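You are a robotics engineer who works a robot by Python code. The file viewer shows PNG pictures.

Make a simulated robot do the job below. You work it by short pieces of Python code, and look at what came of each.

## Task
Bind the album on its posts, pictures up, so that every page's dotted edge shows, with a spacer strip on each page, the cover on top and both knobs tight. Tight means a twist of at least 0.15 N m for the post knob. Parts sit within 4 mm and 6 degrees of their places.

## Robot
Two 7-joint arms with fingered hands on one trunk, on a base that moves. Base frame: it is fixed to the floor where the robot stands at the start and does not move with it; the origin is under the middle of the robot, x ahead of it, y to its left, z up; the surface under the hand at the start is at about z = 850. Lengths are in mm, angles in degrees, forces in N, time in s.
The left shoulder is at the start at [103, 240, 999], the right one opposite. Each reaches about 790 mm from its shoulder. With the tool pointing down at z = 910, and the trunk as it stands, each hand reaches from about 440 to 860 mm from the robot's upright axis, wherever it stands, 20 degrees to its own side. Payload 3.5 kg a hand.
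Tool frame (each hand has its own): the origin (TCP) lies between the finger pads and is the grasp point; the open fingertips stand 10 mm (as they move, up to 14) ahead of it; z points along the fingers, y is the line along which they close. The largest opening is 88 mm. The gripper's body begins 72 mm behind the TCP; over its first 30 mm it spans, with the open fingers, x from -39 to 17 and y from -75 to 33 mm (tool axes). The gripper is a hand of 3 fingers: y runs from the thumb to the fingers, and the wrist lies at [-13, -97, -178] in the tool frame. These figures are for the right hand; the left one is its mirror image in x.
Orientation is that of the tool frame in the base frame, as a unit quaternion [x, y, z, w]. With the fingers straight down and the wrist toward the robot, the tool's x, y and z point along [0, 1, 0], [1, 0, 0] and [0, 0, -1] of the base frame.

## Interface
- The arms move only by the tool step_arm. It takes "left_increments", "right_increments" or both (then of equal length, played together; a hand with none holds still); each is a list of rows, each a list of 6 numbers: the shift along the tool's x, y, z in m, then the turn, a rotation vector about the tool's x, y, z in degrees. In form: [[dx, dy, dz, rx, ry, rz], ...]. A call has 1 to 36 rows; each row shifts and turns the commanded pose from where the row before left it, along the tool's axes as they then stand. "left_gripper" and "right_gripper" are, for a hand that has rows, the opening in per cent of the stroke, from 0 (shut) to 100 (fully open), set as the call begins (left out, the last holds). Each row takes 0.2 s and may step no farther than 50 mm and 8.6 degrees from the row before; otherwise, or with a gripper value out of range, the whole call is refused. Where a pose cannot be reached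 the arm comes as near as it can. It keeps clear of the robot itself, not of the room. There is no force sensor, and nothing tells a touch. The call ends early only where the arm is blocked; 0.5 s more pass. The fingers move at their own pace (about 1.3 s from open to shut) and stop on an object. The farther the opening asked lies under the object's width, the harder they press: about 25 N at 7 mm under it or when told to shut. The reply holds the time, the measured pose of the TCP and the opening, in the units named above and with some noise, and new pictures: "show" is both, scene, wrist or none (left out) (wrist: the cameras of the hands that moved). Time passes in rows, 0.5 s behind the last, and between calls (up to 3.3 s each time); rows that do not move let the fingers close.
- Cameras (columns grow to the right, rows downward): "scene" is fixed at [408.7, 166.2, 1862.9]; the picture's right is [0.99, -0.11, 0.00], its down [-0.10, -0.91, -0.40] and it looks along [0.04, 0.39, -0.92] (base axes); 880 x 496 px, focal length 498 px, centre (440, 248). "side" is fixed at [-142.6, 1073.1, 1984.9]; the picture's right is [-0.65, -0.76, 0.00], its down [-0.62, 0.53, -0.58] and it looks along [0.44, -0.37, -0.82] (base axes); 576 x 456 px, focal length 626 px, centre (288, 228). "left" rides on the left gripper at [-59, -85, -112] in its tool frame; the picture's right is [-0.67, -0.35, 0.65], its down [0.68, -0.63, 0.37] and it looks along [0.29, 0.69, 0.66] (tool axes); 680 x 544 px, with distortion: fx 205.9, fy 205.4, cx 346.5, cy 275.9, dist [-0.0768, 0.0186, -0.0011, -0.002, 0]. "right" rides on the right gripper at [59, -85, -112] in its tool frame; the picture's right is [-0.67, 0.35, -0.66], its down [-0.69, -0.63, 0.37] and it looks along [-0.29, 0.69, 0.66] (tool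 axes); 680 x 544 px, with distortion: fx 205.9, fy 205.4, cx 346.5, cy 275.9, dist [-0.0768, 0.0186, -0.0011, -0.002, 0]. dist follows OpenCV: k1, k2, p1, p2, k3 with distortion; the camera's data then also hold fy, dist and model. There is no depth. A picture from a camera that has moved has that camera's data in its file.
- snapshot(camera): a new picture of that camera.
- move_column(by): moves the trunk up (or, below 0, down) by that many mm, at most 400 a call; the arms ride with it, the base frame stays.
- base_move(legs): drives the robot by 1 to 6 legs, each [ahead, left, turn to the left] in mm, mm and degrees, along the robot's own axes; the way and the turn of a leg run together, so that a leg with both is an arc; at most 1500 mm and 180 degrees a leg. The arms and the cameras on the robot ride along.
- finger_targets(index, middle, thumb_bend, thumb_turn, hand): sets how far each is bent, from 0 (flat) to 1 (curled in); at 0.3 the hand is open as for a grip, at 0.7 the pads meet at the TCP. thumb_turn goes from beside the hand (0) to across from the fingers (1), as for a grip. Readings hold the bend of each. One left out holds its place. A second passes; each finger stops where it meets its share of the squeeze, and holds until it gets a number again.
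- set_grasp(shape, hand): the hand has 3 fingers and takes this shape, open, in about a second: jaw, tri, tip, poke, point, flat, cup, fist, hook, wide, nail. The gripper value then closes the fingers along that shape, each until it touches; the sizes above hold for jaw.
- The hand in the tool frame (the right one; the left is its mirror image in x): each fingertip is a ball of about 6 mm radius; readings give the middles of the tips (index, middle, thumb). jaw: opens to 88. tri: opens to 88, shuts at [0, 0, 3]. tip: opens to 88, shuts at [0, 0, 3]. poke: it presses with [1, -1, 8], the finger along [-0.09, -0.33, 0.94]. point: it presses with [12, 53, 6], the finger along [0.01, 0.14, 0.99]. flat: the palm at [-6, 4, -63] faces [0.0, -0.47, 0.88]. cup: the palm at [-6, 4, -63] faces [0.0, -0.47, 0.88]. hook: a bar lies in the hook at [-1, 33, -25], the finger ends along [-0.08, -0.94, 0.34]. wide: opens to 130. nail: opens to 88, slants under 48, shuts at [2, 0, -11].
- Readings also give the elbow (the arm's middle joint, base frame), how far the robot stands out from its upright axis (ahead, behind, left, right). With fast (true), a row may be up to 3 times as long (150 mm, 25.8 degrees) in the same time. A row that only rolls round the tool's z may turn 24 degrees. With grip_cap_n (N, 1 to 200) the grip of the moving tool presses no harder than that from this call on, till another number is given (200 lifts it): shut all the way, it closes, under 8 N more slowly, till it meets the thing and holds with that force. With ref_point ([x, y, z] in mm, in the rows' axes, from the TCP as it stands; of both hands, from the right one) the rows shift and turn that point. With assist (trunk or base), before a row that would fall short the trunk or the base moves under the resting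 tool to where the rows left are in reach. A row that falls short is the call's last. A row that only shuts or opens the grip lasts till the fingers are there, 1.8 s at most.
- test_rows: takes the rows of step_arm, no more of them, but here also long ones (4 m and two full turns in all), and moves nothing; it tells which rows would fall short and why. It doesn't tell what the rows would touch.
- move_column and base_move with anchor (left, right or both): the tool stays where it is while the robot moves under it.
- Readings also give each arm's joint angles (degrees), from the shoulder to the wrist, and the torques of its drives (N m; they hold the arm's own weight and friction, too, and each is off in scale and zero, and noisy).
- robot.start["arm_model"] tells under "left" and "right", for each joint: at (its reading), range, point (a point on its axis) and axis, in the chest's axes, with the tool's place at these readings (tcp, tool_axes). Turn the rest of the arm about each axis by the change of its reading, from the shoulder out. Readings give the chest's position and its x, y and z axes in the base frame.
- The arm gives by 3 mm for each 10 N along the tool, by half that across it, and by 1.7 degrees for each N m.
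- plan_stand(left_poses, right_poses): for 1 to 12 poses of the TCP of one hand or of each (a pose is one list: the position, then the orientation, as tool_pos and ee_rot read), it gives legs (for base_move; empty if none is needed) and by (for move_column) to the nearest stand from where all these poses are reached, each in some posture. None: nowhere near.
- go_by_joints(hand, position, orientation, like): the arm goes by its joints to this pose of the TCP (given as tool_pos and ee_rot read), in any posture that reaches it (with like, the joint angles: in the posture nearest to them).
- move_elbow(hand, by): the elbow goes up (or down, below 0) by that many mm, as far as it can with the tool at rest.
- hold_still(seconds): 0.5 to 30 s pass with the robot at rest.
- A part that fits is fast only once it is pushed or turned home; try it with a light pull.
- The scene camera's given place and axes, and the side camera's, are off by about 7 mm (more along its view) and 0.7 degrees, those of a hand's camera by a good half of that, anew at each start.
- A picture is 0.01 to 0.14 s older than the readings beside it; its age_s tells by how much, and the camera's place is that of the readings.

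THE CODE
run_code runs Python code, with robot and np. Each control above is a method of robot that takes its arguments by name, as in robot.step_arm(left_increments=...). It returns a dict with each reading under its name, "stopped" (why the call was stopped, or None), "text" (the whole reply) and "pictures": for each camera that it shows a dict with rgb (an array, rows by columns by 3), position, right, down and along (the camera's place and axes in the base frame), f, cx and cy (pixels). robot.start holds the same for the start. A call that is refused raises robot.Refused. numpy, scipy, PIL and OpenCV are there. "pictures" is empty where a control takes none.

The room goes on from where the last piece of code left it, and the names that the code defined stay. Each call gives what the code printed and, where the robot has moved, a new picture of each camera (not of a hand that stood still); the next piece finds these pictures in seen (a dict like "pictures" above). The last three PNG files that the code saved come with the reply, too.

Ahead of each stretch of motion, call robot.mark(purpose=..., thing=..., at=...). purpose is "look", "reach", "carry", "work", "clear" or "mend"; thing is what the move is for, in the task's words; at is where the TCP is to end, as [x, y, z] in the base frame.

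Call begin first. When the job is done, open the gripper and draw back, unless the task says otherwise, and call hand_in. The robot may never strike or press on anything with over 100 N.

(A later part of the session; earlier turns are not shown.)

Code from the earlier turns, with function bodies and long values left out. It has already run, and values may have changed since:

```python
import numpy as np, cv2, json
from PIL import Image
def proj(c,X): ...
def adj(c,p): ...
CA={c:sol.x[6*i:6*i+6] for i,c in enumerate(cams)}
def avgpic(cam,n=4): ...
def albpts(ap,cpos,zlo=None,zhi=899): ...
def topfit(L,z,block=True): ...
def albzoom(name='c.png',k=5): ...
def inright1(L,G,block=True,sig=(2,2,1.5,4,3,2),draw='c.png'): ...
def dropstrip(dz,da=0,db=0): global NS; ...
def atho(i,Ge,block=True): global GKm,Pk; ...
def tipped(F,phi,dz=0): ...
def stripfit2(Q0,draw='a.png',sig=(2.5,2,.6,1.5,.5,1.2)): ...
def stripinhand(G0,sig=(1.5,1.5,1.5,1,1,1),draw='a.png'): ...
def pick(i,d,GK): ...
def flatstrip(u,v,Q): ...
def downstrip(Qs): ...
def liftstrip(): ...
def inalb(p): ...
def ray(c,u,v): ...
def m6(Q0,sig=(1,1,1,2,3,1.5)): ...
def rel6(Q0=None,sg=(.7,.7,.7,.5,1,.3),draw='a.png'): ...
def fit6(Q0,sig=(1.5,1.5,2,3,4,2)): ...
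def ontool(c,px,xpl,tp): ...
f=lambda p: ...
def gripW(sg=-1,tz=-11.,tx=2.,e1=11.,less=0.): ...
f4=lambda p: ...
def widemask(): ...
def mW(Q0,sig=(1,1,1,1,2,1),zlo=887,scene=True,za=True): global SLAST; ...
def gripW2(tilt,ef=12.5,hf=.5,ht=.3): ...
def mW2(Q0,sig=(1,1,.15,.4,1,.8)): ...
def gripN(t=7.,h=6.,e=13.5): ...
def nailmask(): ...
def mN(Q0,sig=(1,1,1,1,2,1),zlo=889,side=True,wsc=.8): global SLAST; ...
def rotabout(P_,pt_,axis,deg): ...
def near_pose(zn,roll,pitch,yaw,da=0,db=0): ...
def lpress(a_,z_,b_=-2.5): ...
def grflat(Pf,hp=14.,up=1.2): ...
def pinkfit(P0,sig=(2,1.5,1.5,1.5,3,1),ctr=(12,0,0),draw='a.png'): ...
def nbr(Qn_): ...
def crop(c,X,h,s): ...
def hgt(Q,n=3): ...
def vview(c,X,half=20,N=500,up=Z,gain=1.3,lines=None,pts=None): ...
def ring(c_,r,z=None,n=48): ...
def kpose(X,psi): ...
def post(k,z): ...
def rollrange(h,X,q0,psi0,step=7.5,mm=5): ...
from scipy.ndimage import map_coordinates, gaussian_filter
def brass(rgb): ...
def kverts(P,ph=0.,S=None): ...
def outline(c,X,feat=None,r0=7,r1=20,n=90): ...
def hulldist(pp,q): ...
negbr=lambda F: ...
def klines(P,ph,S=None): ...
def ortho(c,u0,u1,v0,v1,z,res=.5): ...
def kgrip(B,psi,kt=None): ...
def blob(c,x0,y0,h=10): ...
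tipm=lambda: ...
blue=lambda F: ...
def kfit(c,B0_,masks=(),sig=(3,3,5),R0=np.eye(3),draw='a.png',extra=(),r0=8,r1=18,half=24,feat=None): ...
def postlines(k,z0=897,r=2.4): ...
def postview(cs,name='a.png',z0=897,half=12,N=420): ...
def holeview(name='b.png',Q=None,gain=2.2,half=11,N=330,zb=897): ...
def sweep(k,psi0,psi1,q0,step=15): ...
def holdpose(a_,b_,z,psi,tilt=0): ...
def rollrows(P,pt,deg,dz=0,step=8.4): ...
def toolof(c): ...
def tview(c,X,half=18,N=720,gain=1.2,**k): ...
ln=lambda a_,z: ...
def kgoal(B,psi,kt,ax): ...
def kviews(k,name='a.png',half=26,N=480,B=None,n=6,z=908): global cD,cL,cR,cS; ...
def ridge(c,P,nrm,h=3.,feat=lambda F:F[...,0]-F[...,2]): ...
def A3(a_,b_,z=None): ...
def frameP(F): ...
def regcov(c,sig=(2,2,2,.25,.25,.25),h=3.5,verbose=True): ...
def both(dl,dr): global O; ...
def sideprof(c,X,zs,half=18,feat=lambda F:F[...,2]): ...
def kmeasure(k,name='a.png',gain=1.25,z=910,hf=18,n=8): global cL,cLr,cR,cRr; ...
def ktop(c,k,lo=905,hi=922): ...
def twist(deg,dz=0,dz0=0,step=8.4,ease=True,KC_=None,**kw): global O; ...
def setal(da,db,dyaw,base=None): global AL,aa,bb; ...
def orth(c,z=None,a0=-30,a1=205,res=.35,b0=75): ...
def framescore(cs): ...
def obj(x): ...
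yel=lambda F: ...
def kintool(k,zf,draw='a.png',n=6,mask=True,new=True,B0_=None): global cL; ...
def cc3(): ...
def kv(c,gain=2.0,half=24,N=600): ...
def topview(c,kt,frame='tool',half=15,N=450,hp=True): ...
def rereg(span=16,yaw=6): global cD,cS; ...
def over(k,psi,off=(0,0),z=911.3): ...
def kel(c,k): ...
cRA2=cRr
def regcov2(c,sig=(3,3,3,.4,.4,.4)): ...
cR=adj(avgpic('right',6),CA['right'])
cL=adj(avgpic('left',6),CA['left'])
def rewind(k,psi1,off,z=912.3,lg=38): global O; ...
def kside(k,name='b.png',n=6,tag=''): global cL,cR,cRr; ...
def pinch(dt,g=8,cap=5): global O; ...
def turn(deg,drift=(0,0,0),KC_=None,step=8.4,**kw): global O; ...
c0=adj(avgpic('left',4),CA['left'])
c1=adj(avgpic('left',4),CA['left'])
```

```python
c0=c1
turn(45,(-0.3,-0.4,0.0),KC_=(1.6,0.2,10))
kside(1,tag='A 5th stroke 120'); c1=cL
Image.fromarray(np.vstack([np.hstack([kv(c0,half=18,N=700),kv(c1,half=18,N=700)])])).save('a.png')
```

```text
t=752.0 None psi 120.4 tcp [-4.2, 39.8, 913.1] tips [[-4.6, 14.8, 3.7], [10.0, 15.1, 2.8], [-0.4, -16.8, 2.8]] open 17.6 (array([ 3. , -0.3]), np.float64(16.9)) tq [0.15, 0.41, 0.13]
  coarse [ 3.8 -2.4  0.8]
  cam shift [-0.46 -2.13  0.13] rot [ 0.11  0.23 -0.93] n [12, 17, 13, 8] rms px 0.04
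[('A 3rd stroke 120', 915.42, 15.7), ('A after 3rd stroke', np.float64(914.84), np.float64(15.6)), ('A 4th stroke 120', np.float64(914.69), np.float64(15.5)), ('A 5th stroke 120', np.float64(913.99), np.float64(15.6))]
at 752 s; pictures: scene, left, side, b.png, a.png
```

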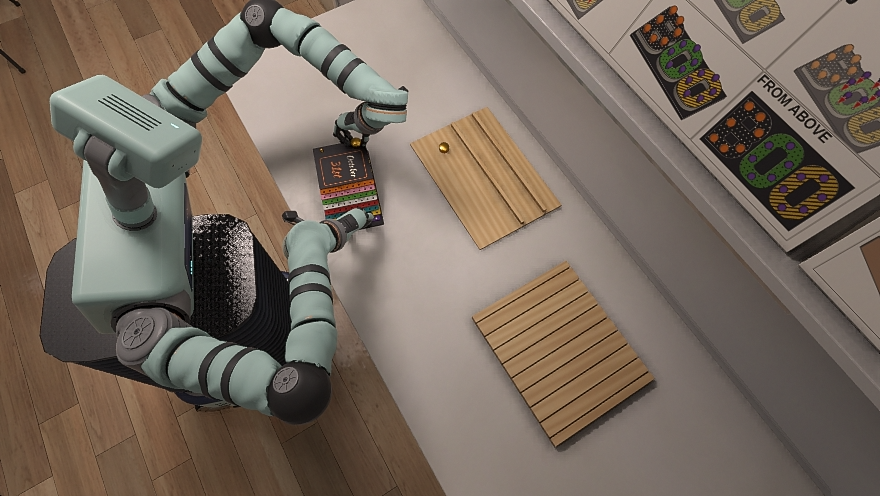

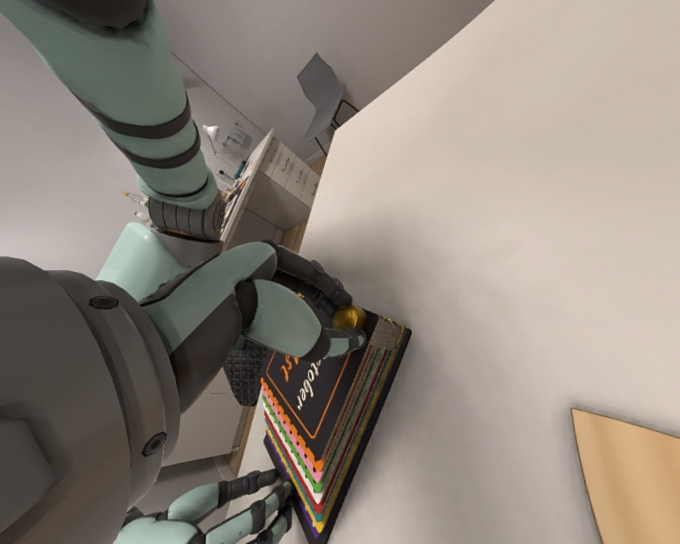

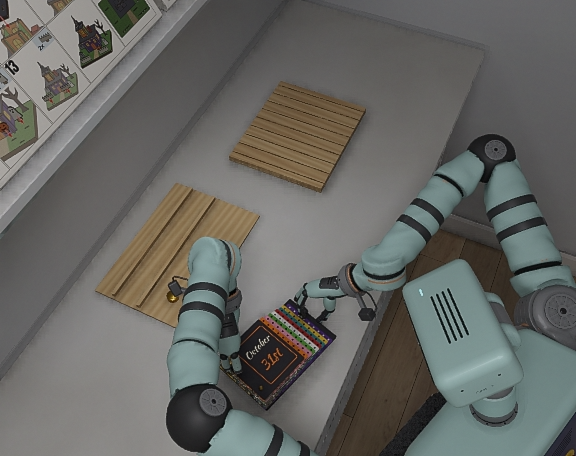

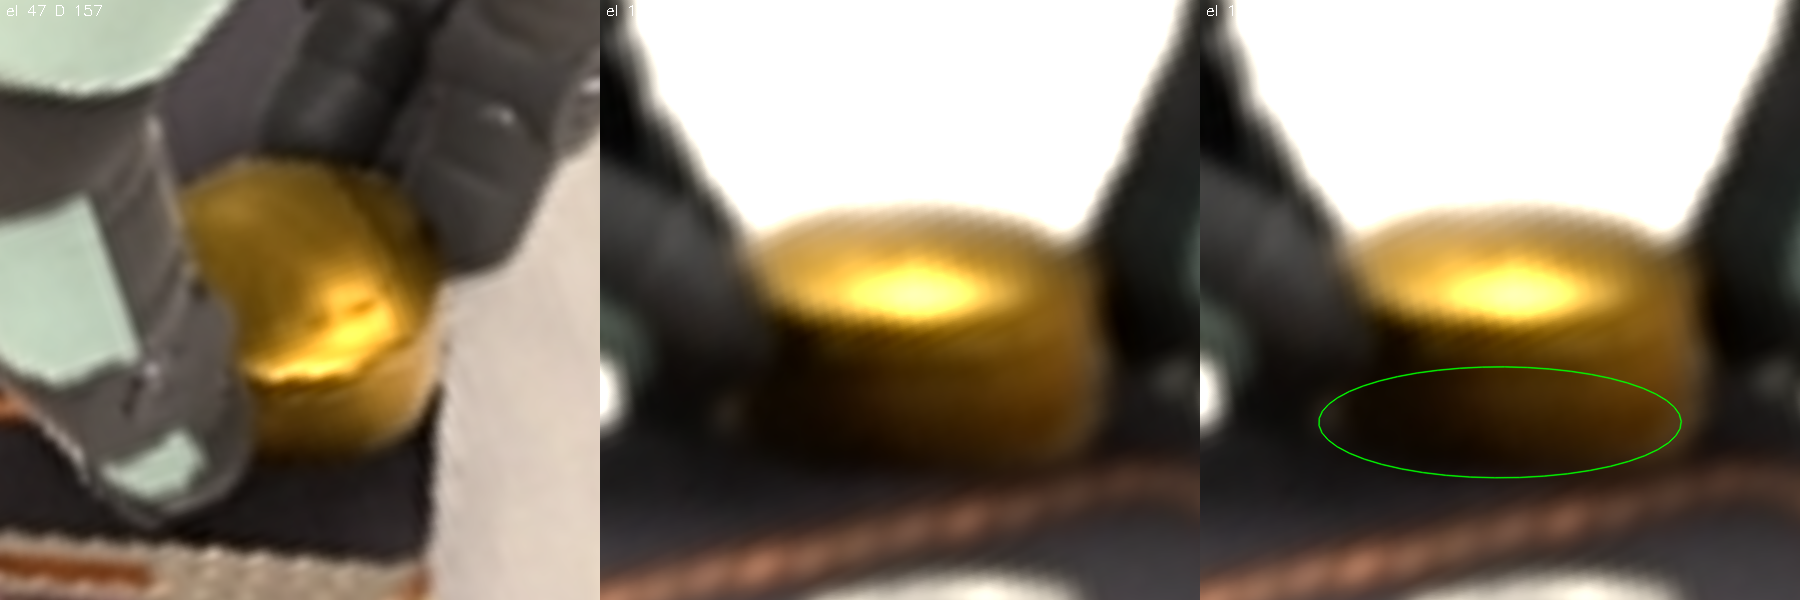

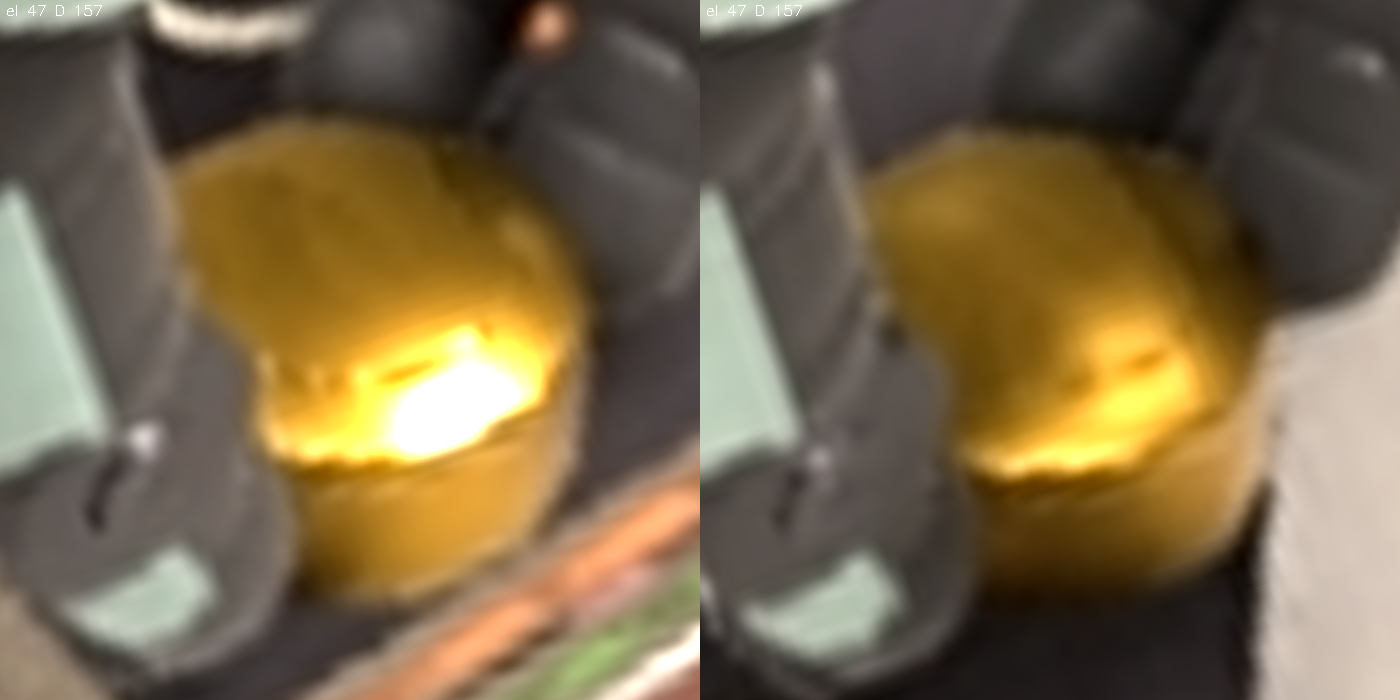

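```python
c0=c1
turn(75,(0,0,-0.5),KC_=(2.0,-0.2,10)); c1=adj(avgpic('left',4),CA['left'])
Image.fromarray(np.vstack([np.hstack([kv(c0,half=18,N=700),kv(c1,half=18,N=700)])])).save('a.png')
```

```text
t=754.3 None psi 195.3 tcp [-2.6, 40.7, 910.8] tips [[-4.6, 14.8, 3.7], [10.0, 15.1, 2.8], [-0.4, -16.8, 2.8]] open 17.2 (array([ 3. , -0.3]), np.float64(16.9)) tq [-0.42, 0.01, 0.09]
at 755 s; pictures: scene, left, side, a.png
```

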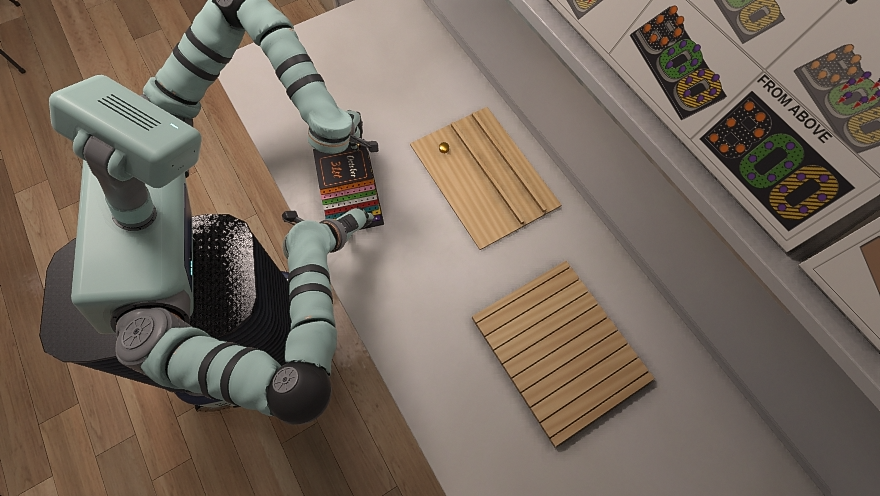

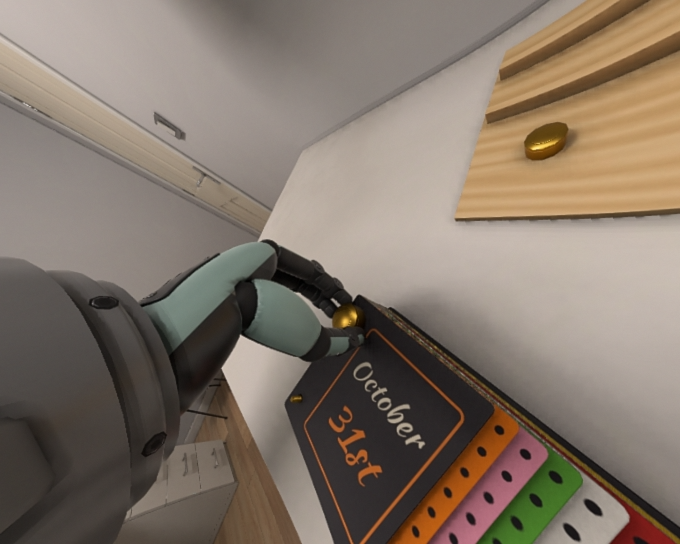

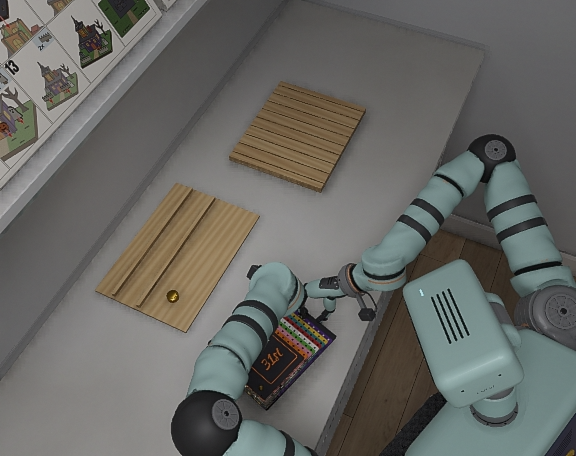

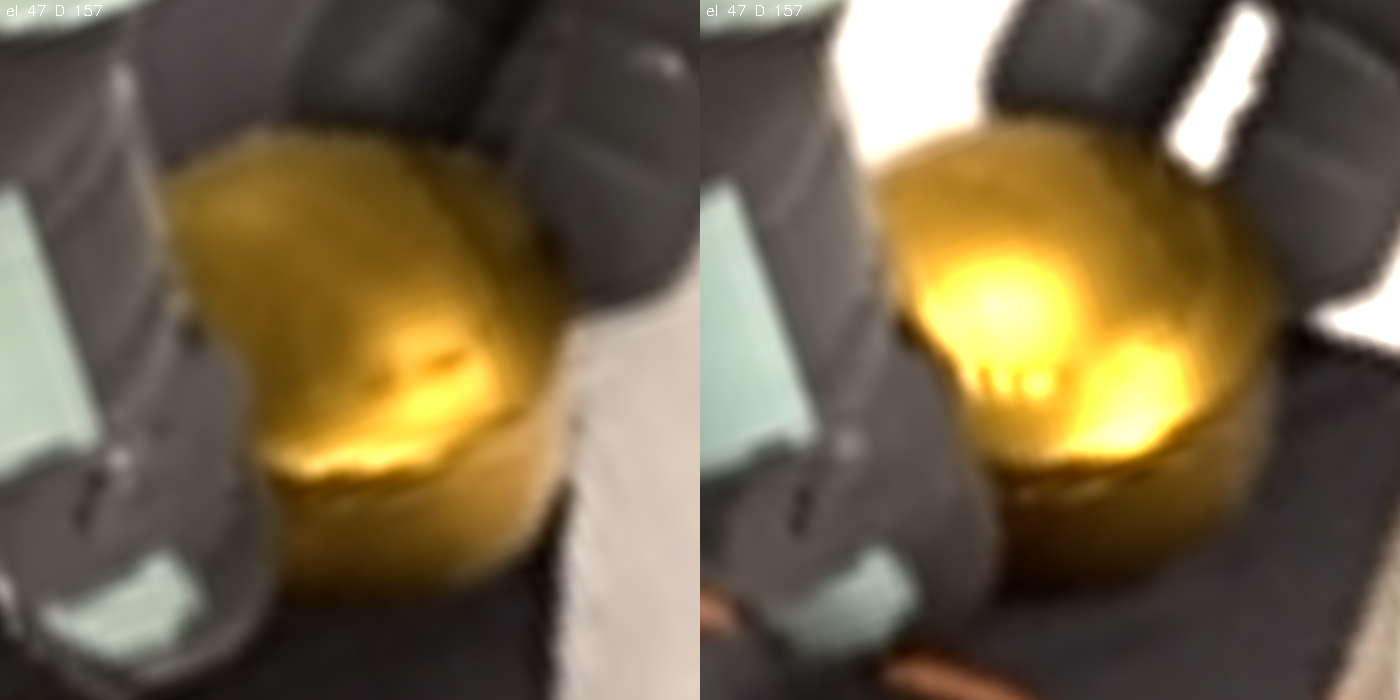

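```python
c0=c1
turn(75,(0,0,-0.2),KC_=(1.8,0.2,10)); c1=adj(avgpic('left',4),CA['left'])
Image.fromarray(np.vstack([np.hstack([kv(c0,half=18,N=700),kv(c1,half=18,N=700)])])).save('a.png')
```

```text
t=757.6 None psi 270.3 tcp [-1.0, 37.5, 912.4] tips [[-4.6, 14.8, 3.7], [9.3, 14.6, 2.4], [0.7, -16.2, 3.2]] open 16.1 (array([ 2.1, -0. ]), np.float64(16.3)) tq [-0.45, -0.15, 0.06]
at 758 s; pictures: scene, left, side, a.png
```

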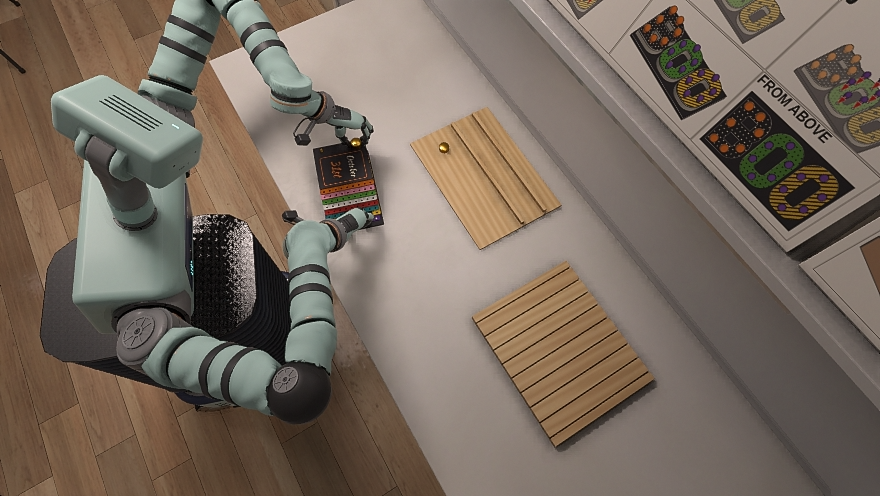

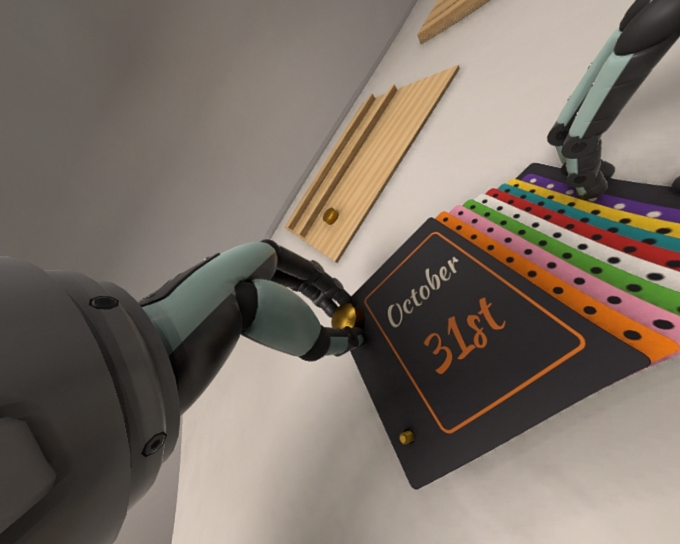

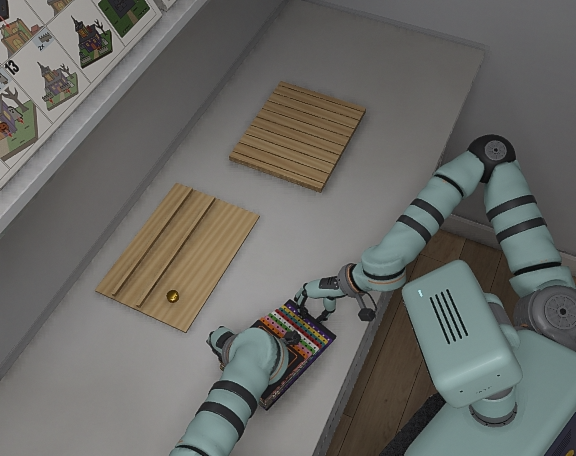

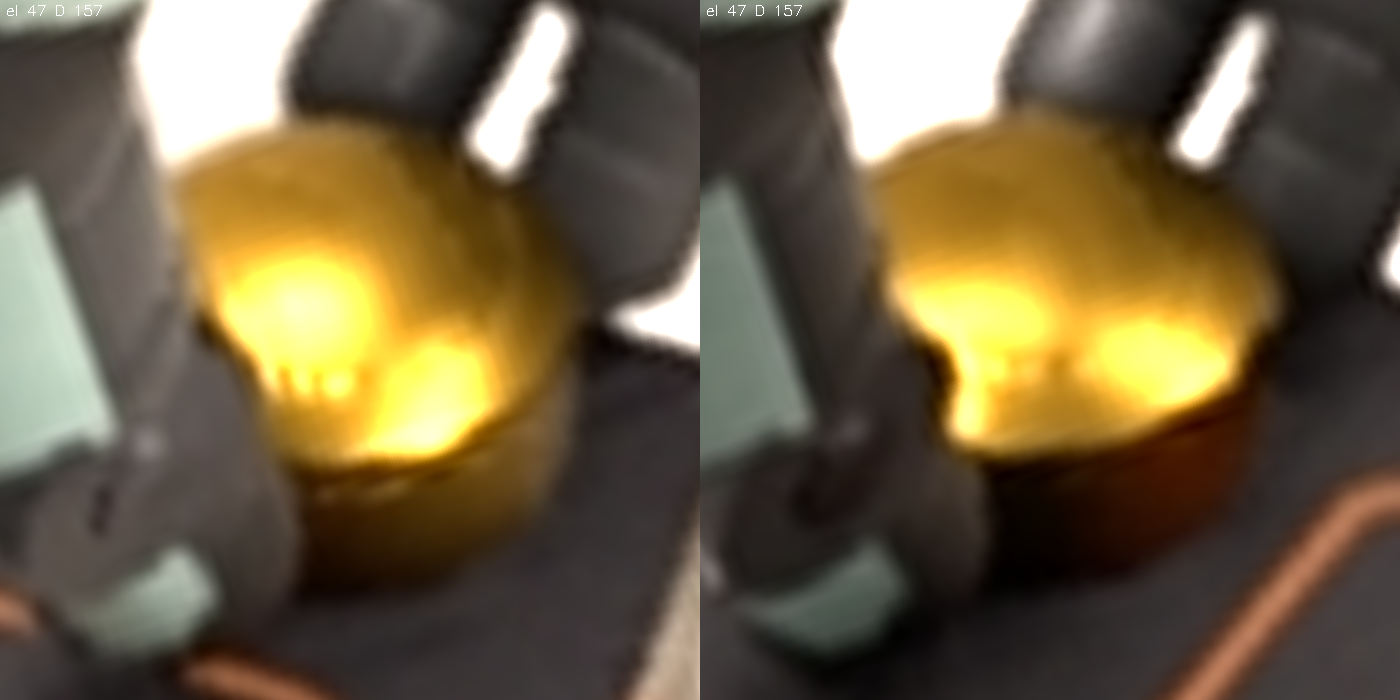

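```python
rewind(1,45,(-2.5,-0.6),z=911.0,lg=36)
t,B,B2=kintool(1,899.7)
```

```text
t 765.8 tcp [-2.6, 38.2, 910.4] open 32.2 q [106, 69, -72, 88, -81, 115, 55]
  knob [618.47 640.4  896.78] facet 9.3 n 62 inliers 41
  free depth: tool [ 2.14  3.54 13.93] alb [1.6, 38.5, 896.8] | at foot z 899.7 : tool [ 0.6   1.48 11.02] alb [-0.9, 38.9, 899.7] | tcp [-2.3, 39.5, 910.7]
at 766 s; pictures: scene, left, side, a.png
```

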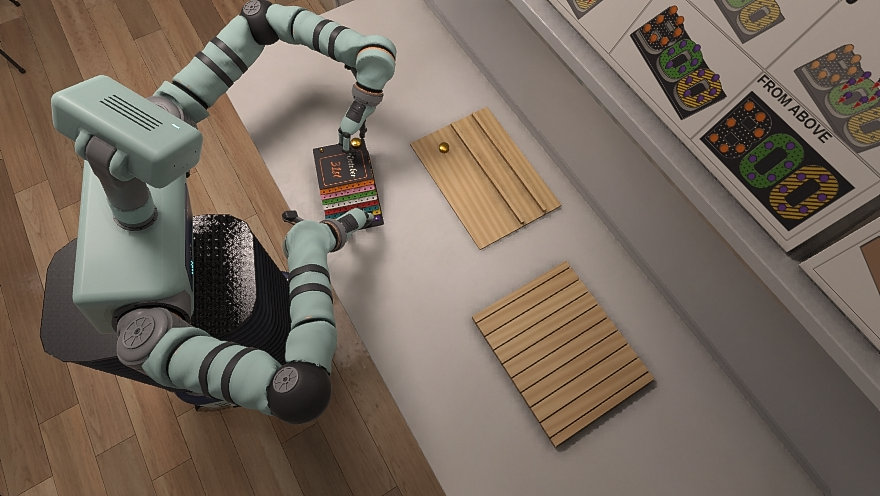

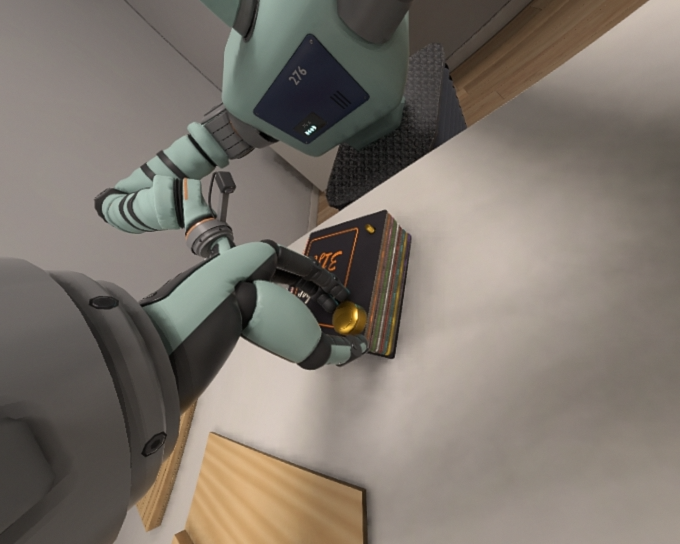

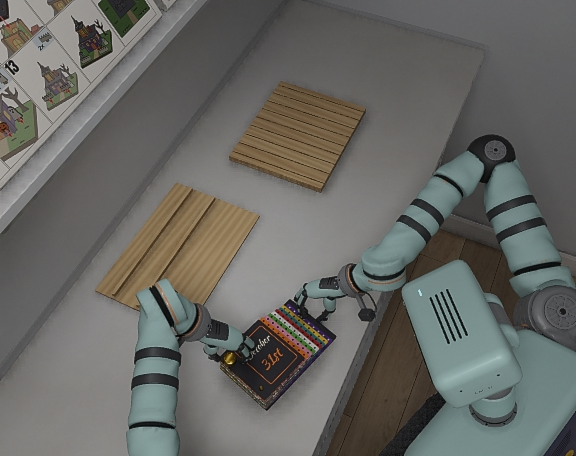

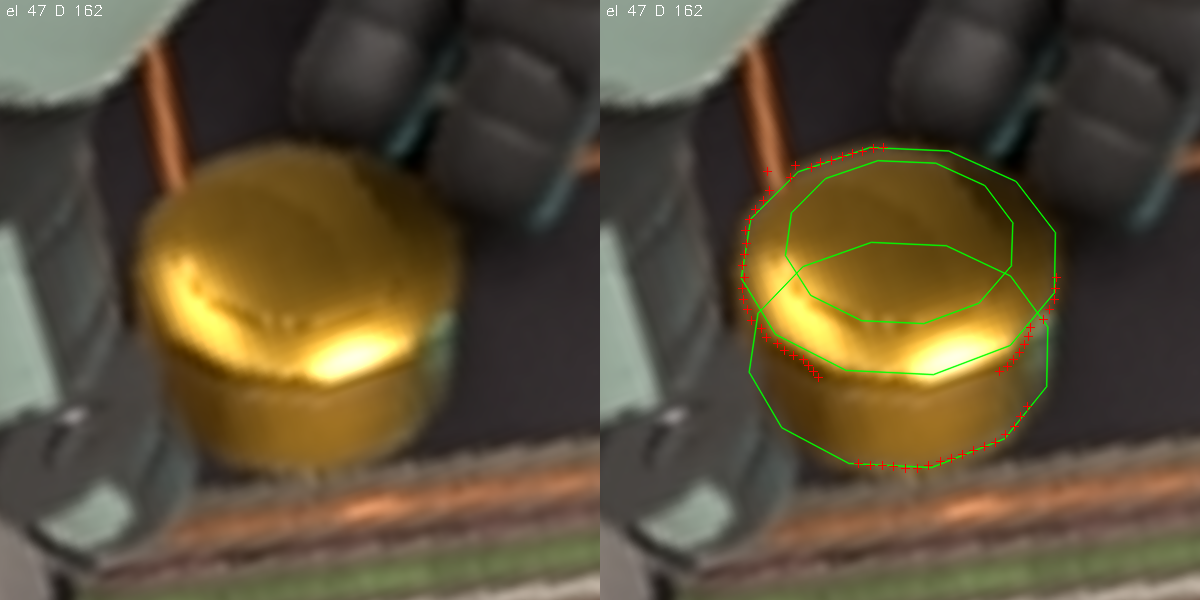

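```python
pinch((-0.3,1.2,0.0),g=8,cap=8); c0=adj(avgpic('left',4),CA['left'])
turn(45,(-0.4,-0.4,0.3),KC_=(1.3,-0.2,10)); c1=adj(avgpic('left',4),CA['left'])
Image.fromarray(np.vstack([np.hstack([kv(c0,half=18,N=700,gain=1.6),kv(c1,half=18,N=700,gain=1.6)])])).save('a.png')
```

```text
t 768.0 [-1.3, 38.7, 909.9] [[-6.3, 9.6, 3.1], [9.1, 11.2, 3.7], [1.3, -16.3, 2.5]] 12.9 (array([ 2.7, -1.8]), np.float64(14.5))
t=769.8 None psi 89.8 tcp [-1.8, 38.7, 909.9] tips [[-6.3, 9.6, 3.1], [9.1, 11.2, 3.7], [0.3, -15.2, 1.6]] open 12.9 (array([ 2.6, -1.3]), np.float64(14.1)) tq [-0.23, -0.01, 0.1]
at 770 s; pictures: scene, left, side, a.png
```

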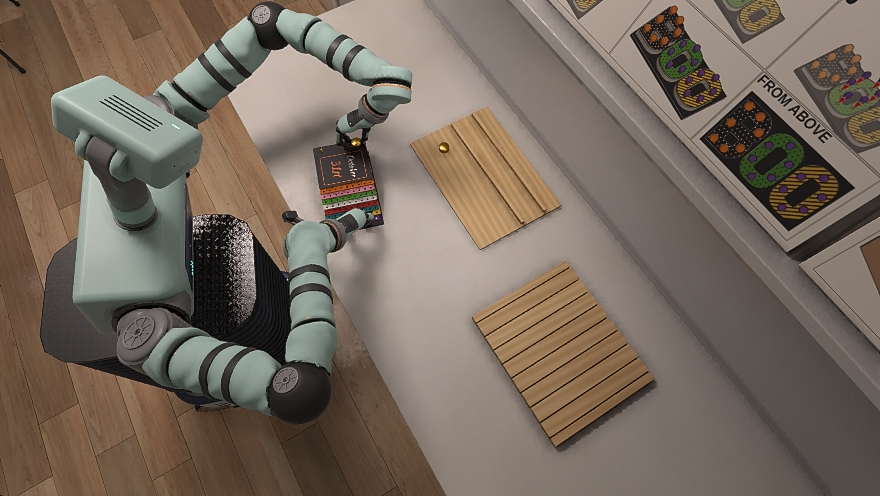

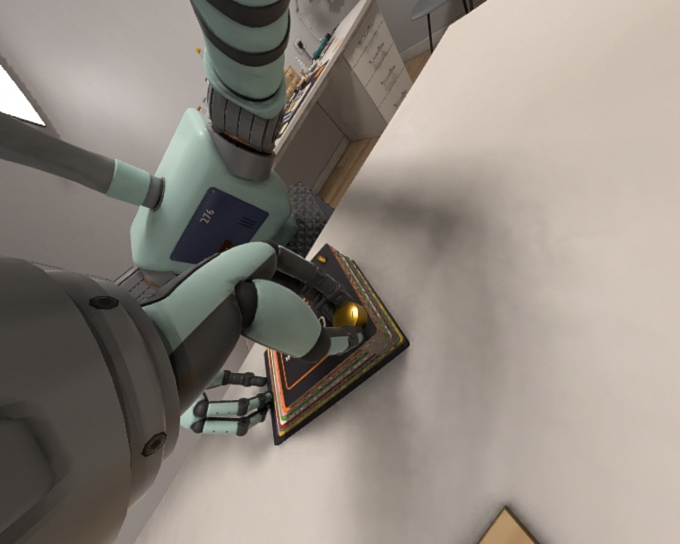

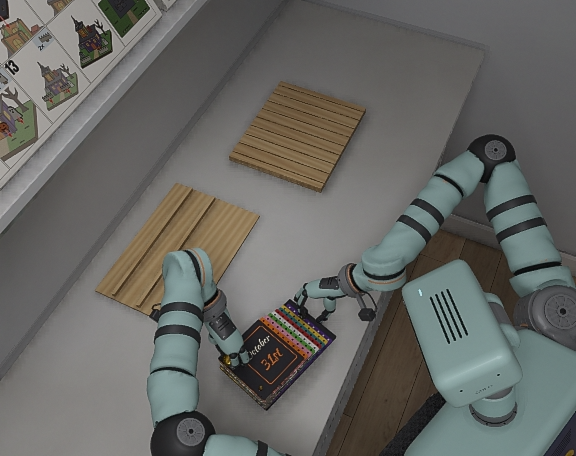

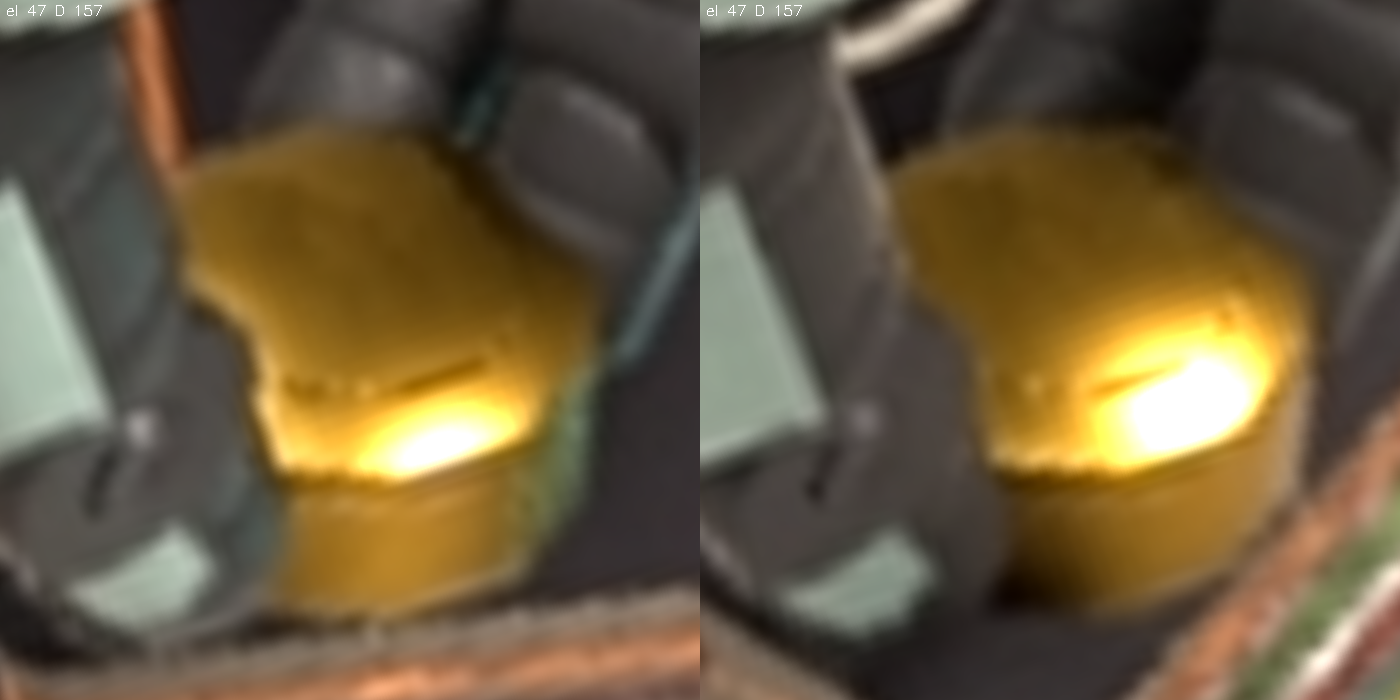

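```python
c0=c1
turn(42,(0,0,0.3),KC_=(0.6,0.0,10))
kside(1,tag='A 6th stroke 132'); c1=cL
Image.fromarray(np.vstack([np.hstack([kv(c0,half=18,N=700,gain=1.6),kv(c1,half=18,N=700,gain=1.6)])])).save('a.png')
```

```text
t=771.4 None psi 131.7 tcp [-1.8, 39.0, 910.2] tips [[-6.3, 9.6, 3.1], [8.8, 10.1, 2.8], [-1.4, -15.1, 1.8]] open 13.0 (array([ 1.6, -1.7]), np.float64(13.8)) tq [-0.14, 0.1, 0.08]
  coarse [ 3.8 -2.4 -0.8]
  cam shift [ 1.88 -1.74 -0.34] rot [ 0.56  0.14 -0.13] n [11, 17, 13, 6] rms px 0.07
[('A after 3rd stroke', np.float64(914.84), np.float64(15.6)), ('A 4th stroke 120', np.float64(914.69), np.float64(15.5)), ('A 5th stroke 120', np.float64(913.99), np.float64(15.6)), ('A 6th stroke 132', np.float64(913.87), np.float64(15.1))]
at 771 s; pictures: scene, left, side, b.png, a.png
```

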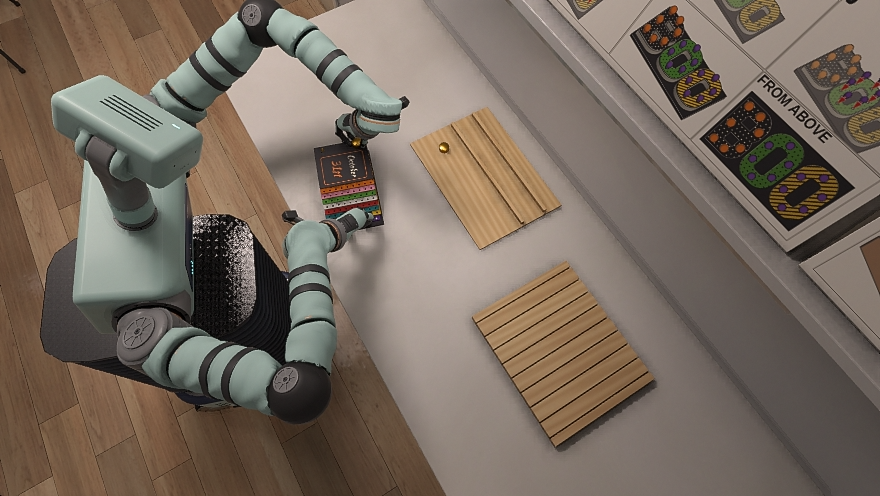

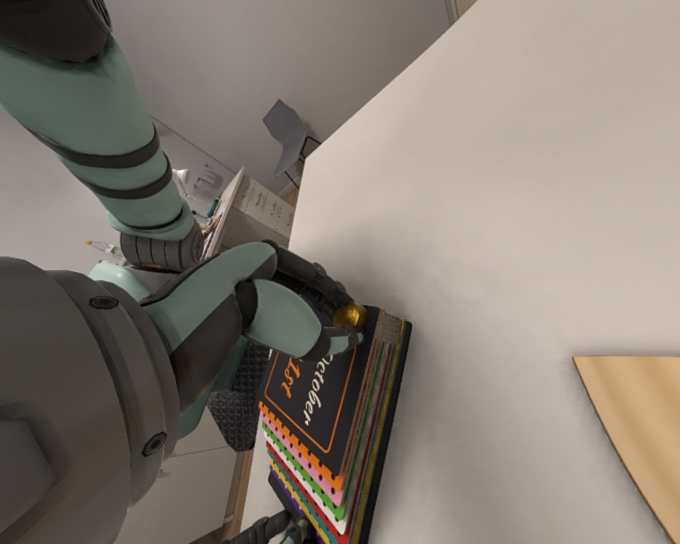

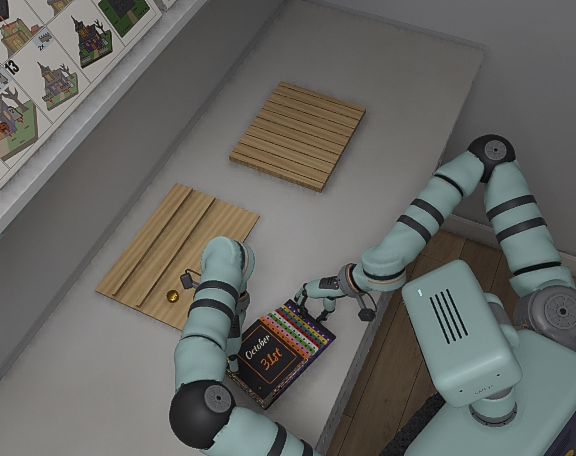

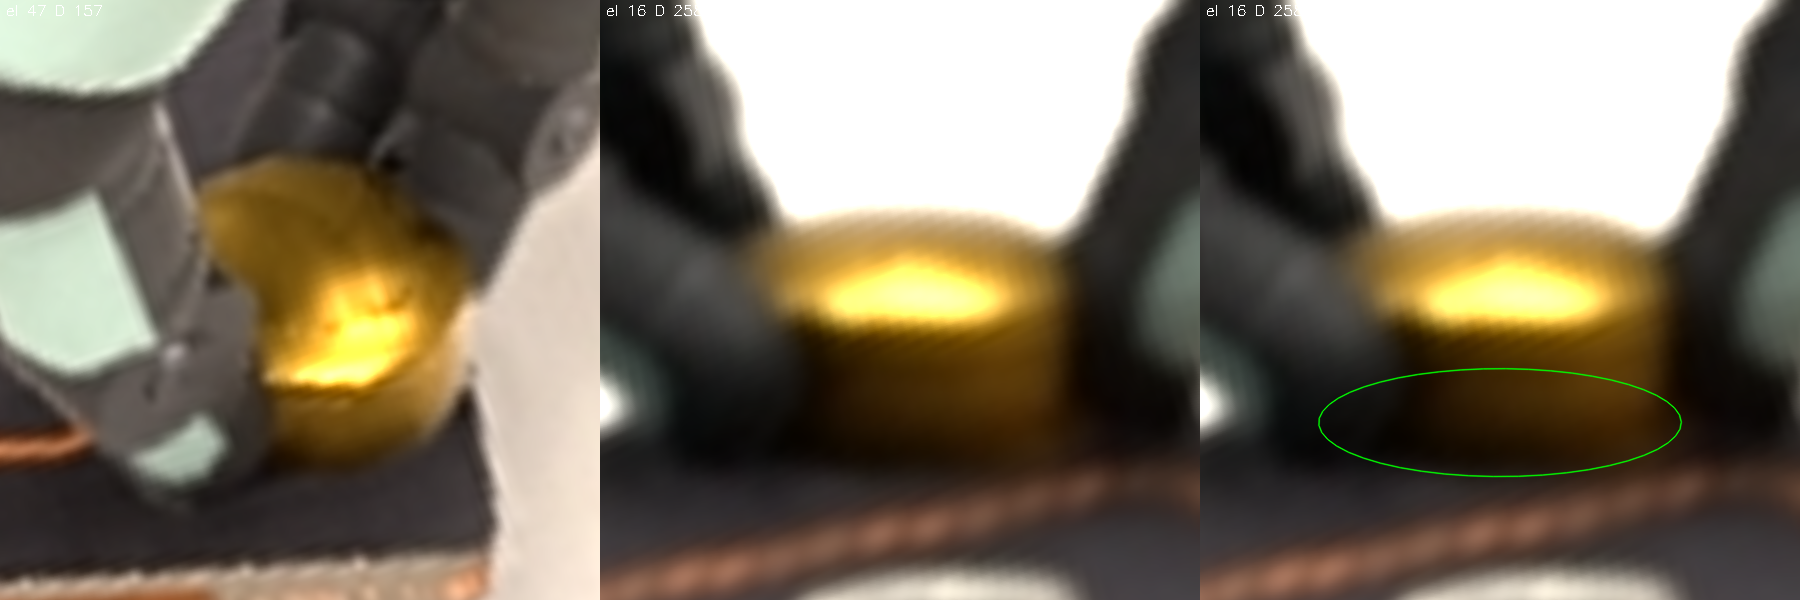

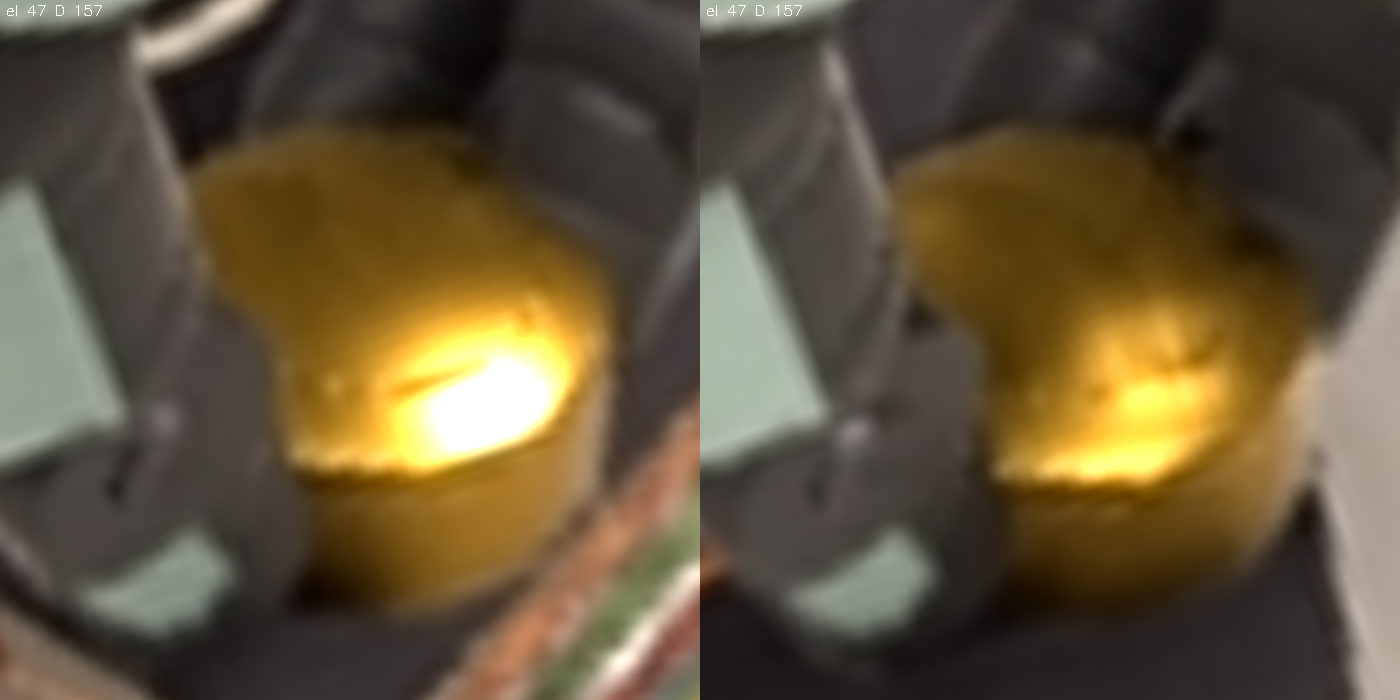

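```python
def facet(c,k0=(1,0),zr=0.0,draw=False,arcs=None):
    """12-gon phase of the knob's rim in the tool frame (deg, clockwise positive), by edge energy"""
    t=toolof(c); F=c['rgb'].astype(np.float32); G=np.sqrt(np.clip(F,1,None)); 
    P0=lambda x,y:t[0]+x[...,None]*t[1][:,0]+y[...,None]*t[1][:,1]+zr*t[1][:,2]
    g=np.arange(-18,18.01,.1); X,Y=np.meshgrid(g,g); px=proj(c,P0(X,Y).reshape(-1,3)).reshape(*X.shape,2)
    im=np.stack([map_coordinates(G[...,j],[px[...,1],px[...,0]],order=3) for j in range(3)],-1); im=gaussian_filter(im,(2,2,0))
    gy,gx=np.gradient(im,axis=(0,1)); out=[]
    s=np.linspace(-.42,.42,9)
    def score(x,y,R,ph):
        th=np.radians(ph+15+30*np.arange(12)); n=np.c_[np.cos(th),np.sin(th)]; e=np.c_[-n[:,1],n[:,0]]
        p=np.array([x,y])+R*np.cos(np.radians(15))*n[:,None]+e[:,None]*s[None,:,None]*2*R*np.sin(np.radians(15))
        ang=np.degrees(np.arctan2(p[...,1]-y,p[...,0]-x))%360; ok=np.zeros(ang.shape,bool)
        for lo,hi in (arcs or [(150,250),(-5,50)]): ok|=((ang-lo)%360<hi-lo)
        ij=np.round((p+18)/.1).astype(int); d=gx[ij[...,1],ij[...,0]]*n[:,None,0,None]+gy[ij[...,1],ij[...,0]]*n[:,None,1,None]
        return np.sqrt(np.sqrt((d**2).sum(-1))[ok]).mean()
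    sc=[]
    for ph in np.arange(0,30,2.5):
        best=max((score(k0[0]+dx,k0[1]+dy,R,ph),dx,dy,R) for dx in np.arange(-2.4,2.5,.3) for dy in np.arange(-2.4,2.5,.3) for R in(11.9,12.2,12.5)); sc.append(best)
    v=np.array([b[0] for b in sc]); z=(v*np.exp(2j*np.pi*np.arange(12)/12)).sum(); ph=(np.degrees(np.angle(z))/12)%30; b=sc[int(round(ph/2.5))%12]
    print(f'  facet {ph:.1f} strength {abs(z)/v.sum():.4f} centre {k0[0]+b[1]:.1f},{k0[1]+b[2]:.1f} R {b[3]}')
    img=np.clip(im**2*1.5,0,255).astype(np.uint8); img=cv2.resize(img,None,fx=1.6,fy=1.6); th=np.radians(ph+30*np.arange(12))
    for a_ in th: cv2.drawMarker(img,(int((k0[0]+b[1]+b[3]*np.cos(a_)+18)*16),int((k0[1]+b[2]+b[3]*np.sin(a_)+18)*16)),(0,255,0),cv2.MARKER_CROSS,7,1)
    return ph,img
r0=facet(c0,(0,-.5)); r1=facet(c1,(0,-.5))
Image.fromarray(np.hstack([r0[1],r1[1]])).save('a.png')
cR6=cR
def cmpR(cA,cB,name='b.png'):
    ims=[cv2.resize(np.clip(c['rgb'][60:400,90:400]*1.5,0,255).astype(np.uint8),None,fx=3,fy=3,interpolation=cv2.INTER_CUBIC) for c in(cA,cB)]; Image.fromarray(np.hstack(ims)).save(name)
cmpR(cRA2,cR6)
```

```text
facet 10.4 strength 0.0168 centre 0.3,0.7 R 12.5
  facet 4.9 strength 0.0164 centre -0.3,0.4 R 12.5
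at 771 s; pictures: a.png, b.png
```

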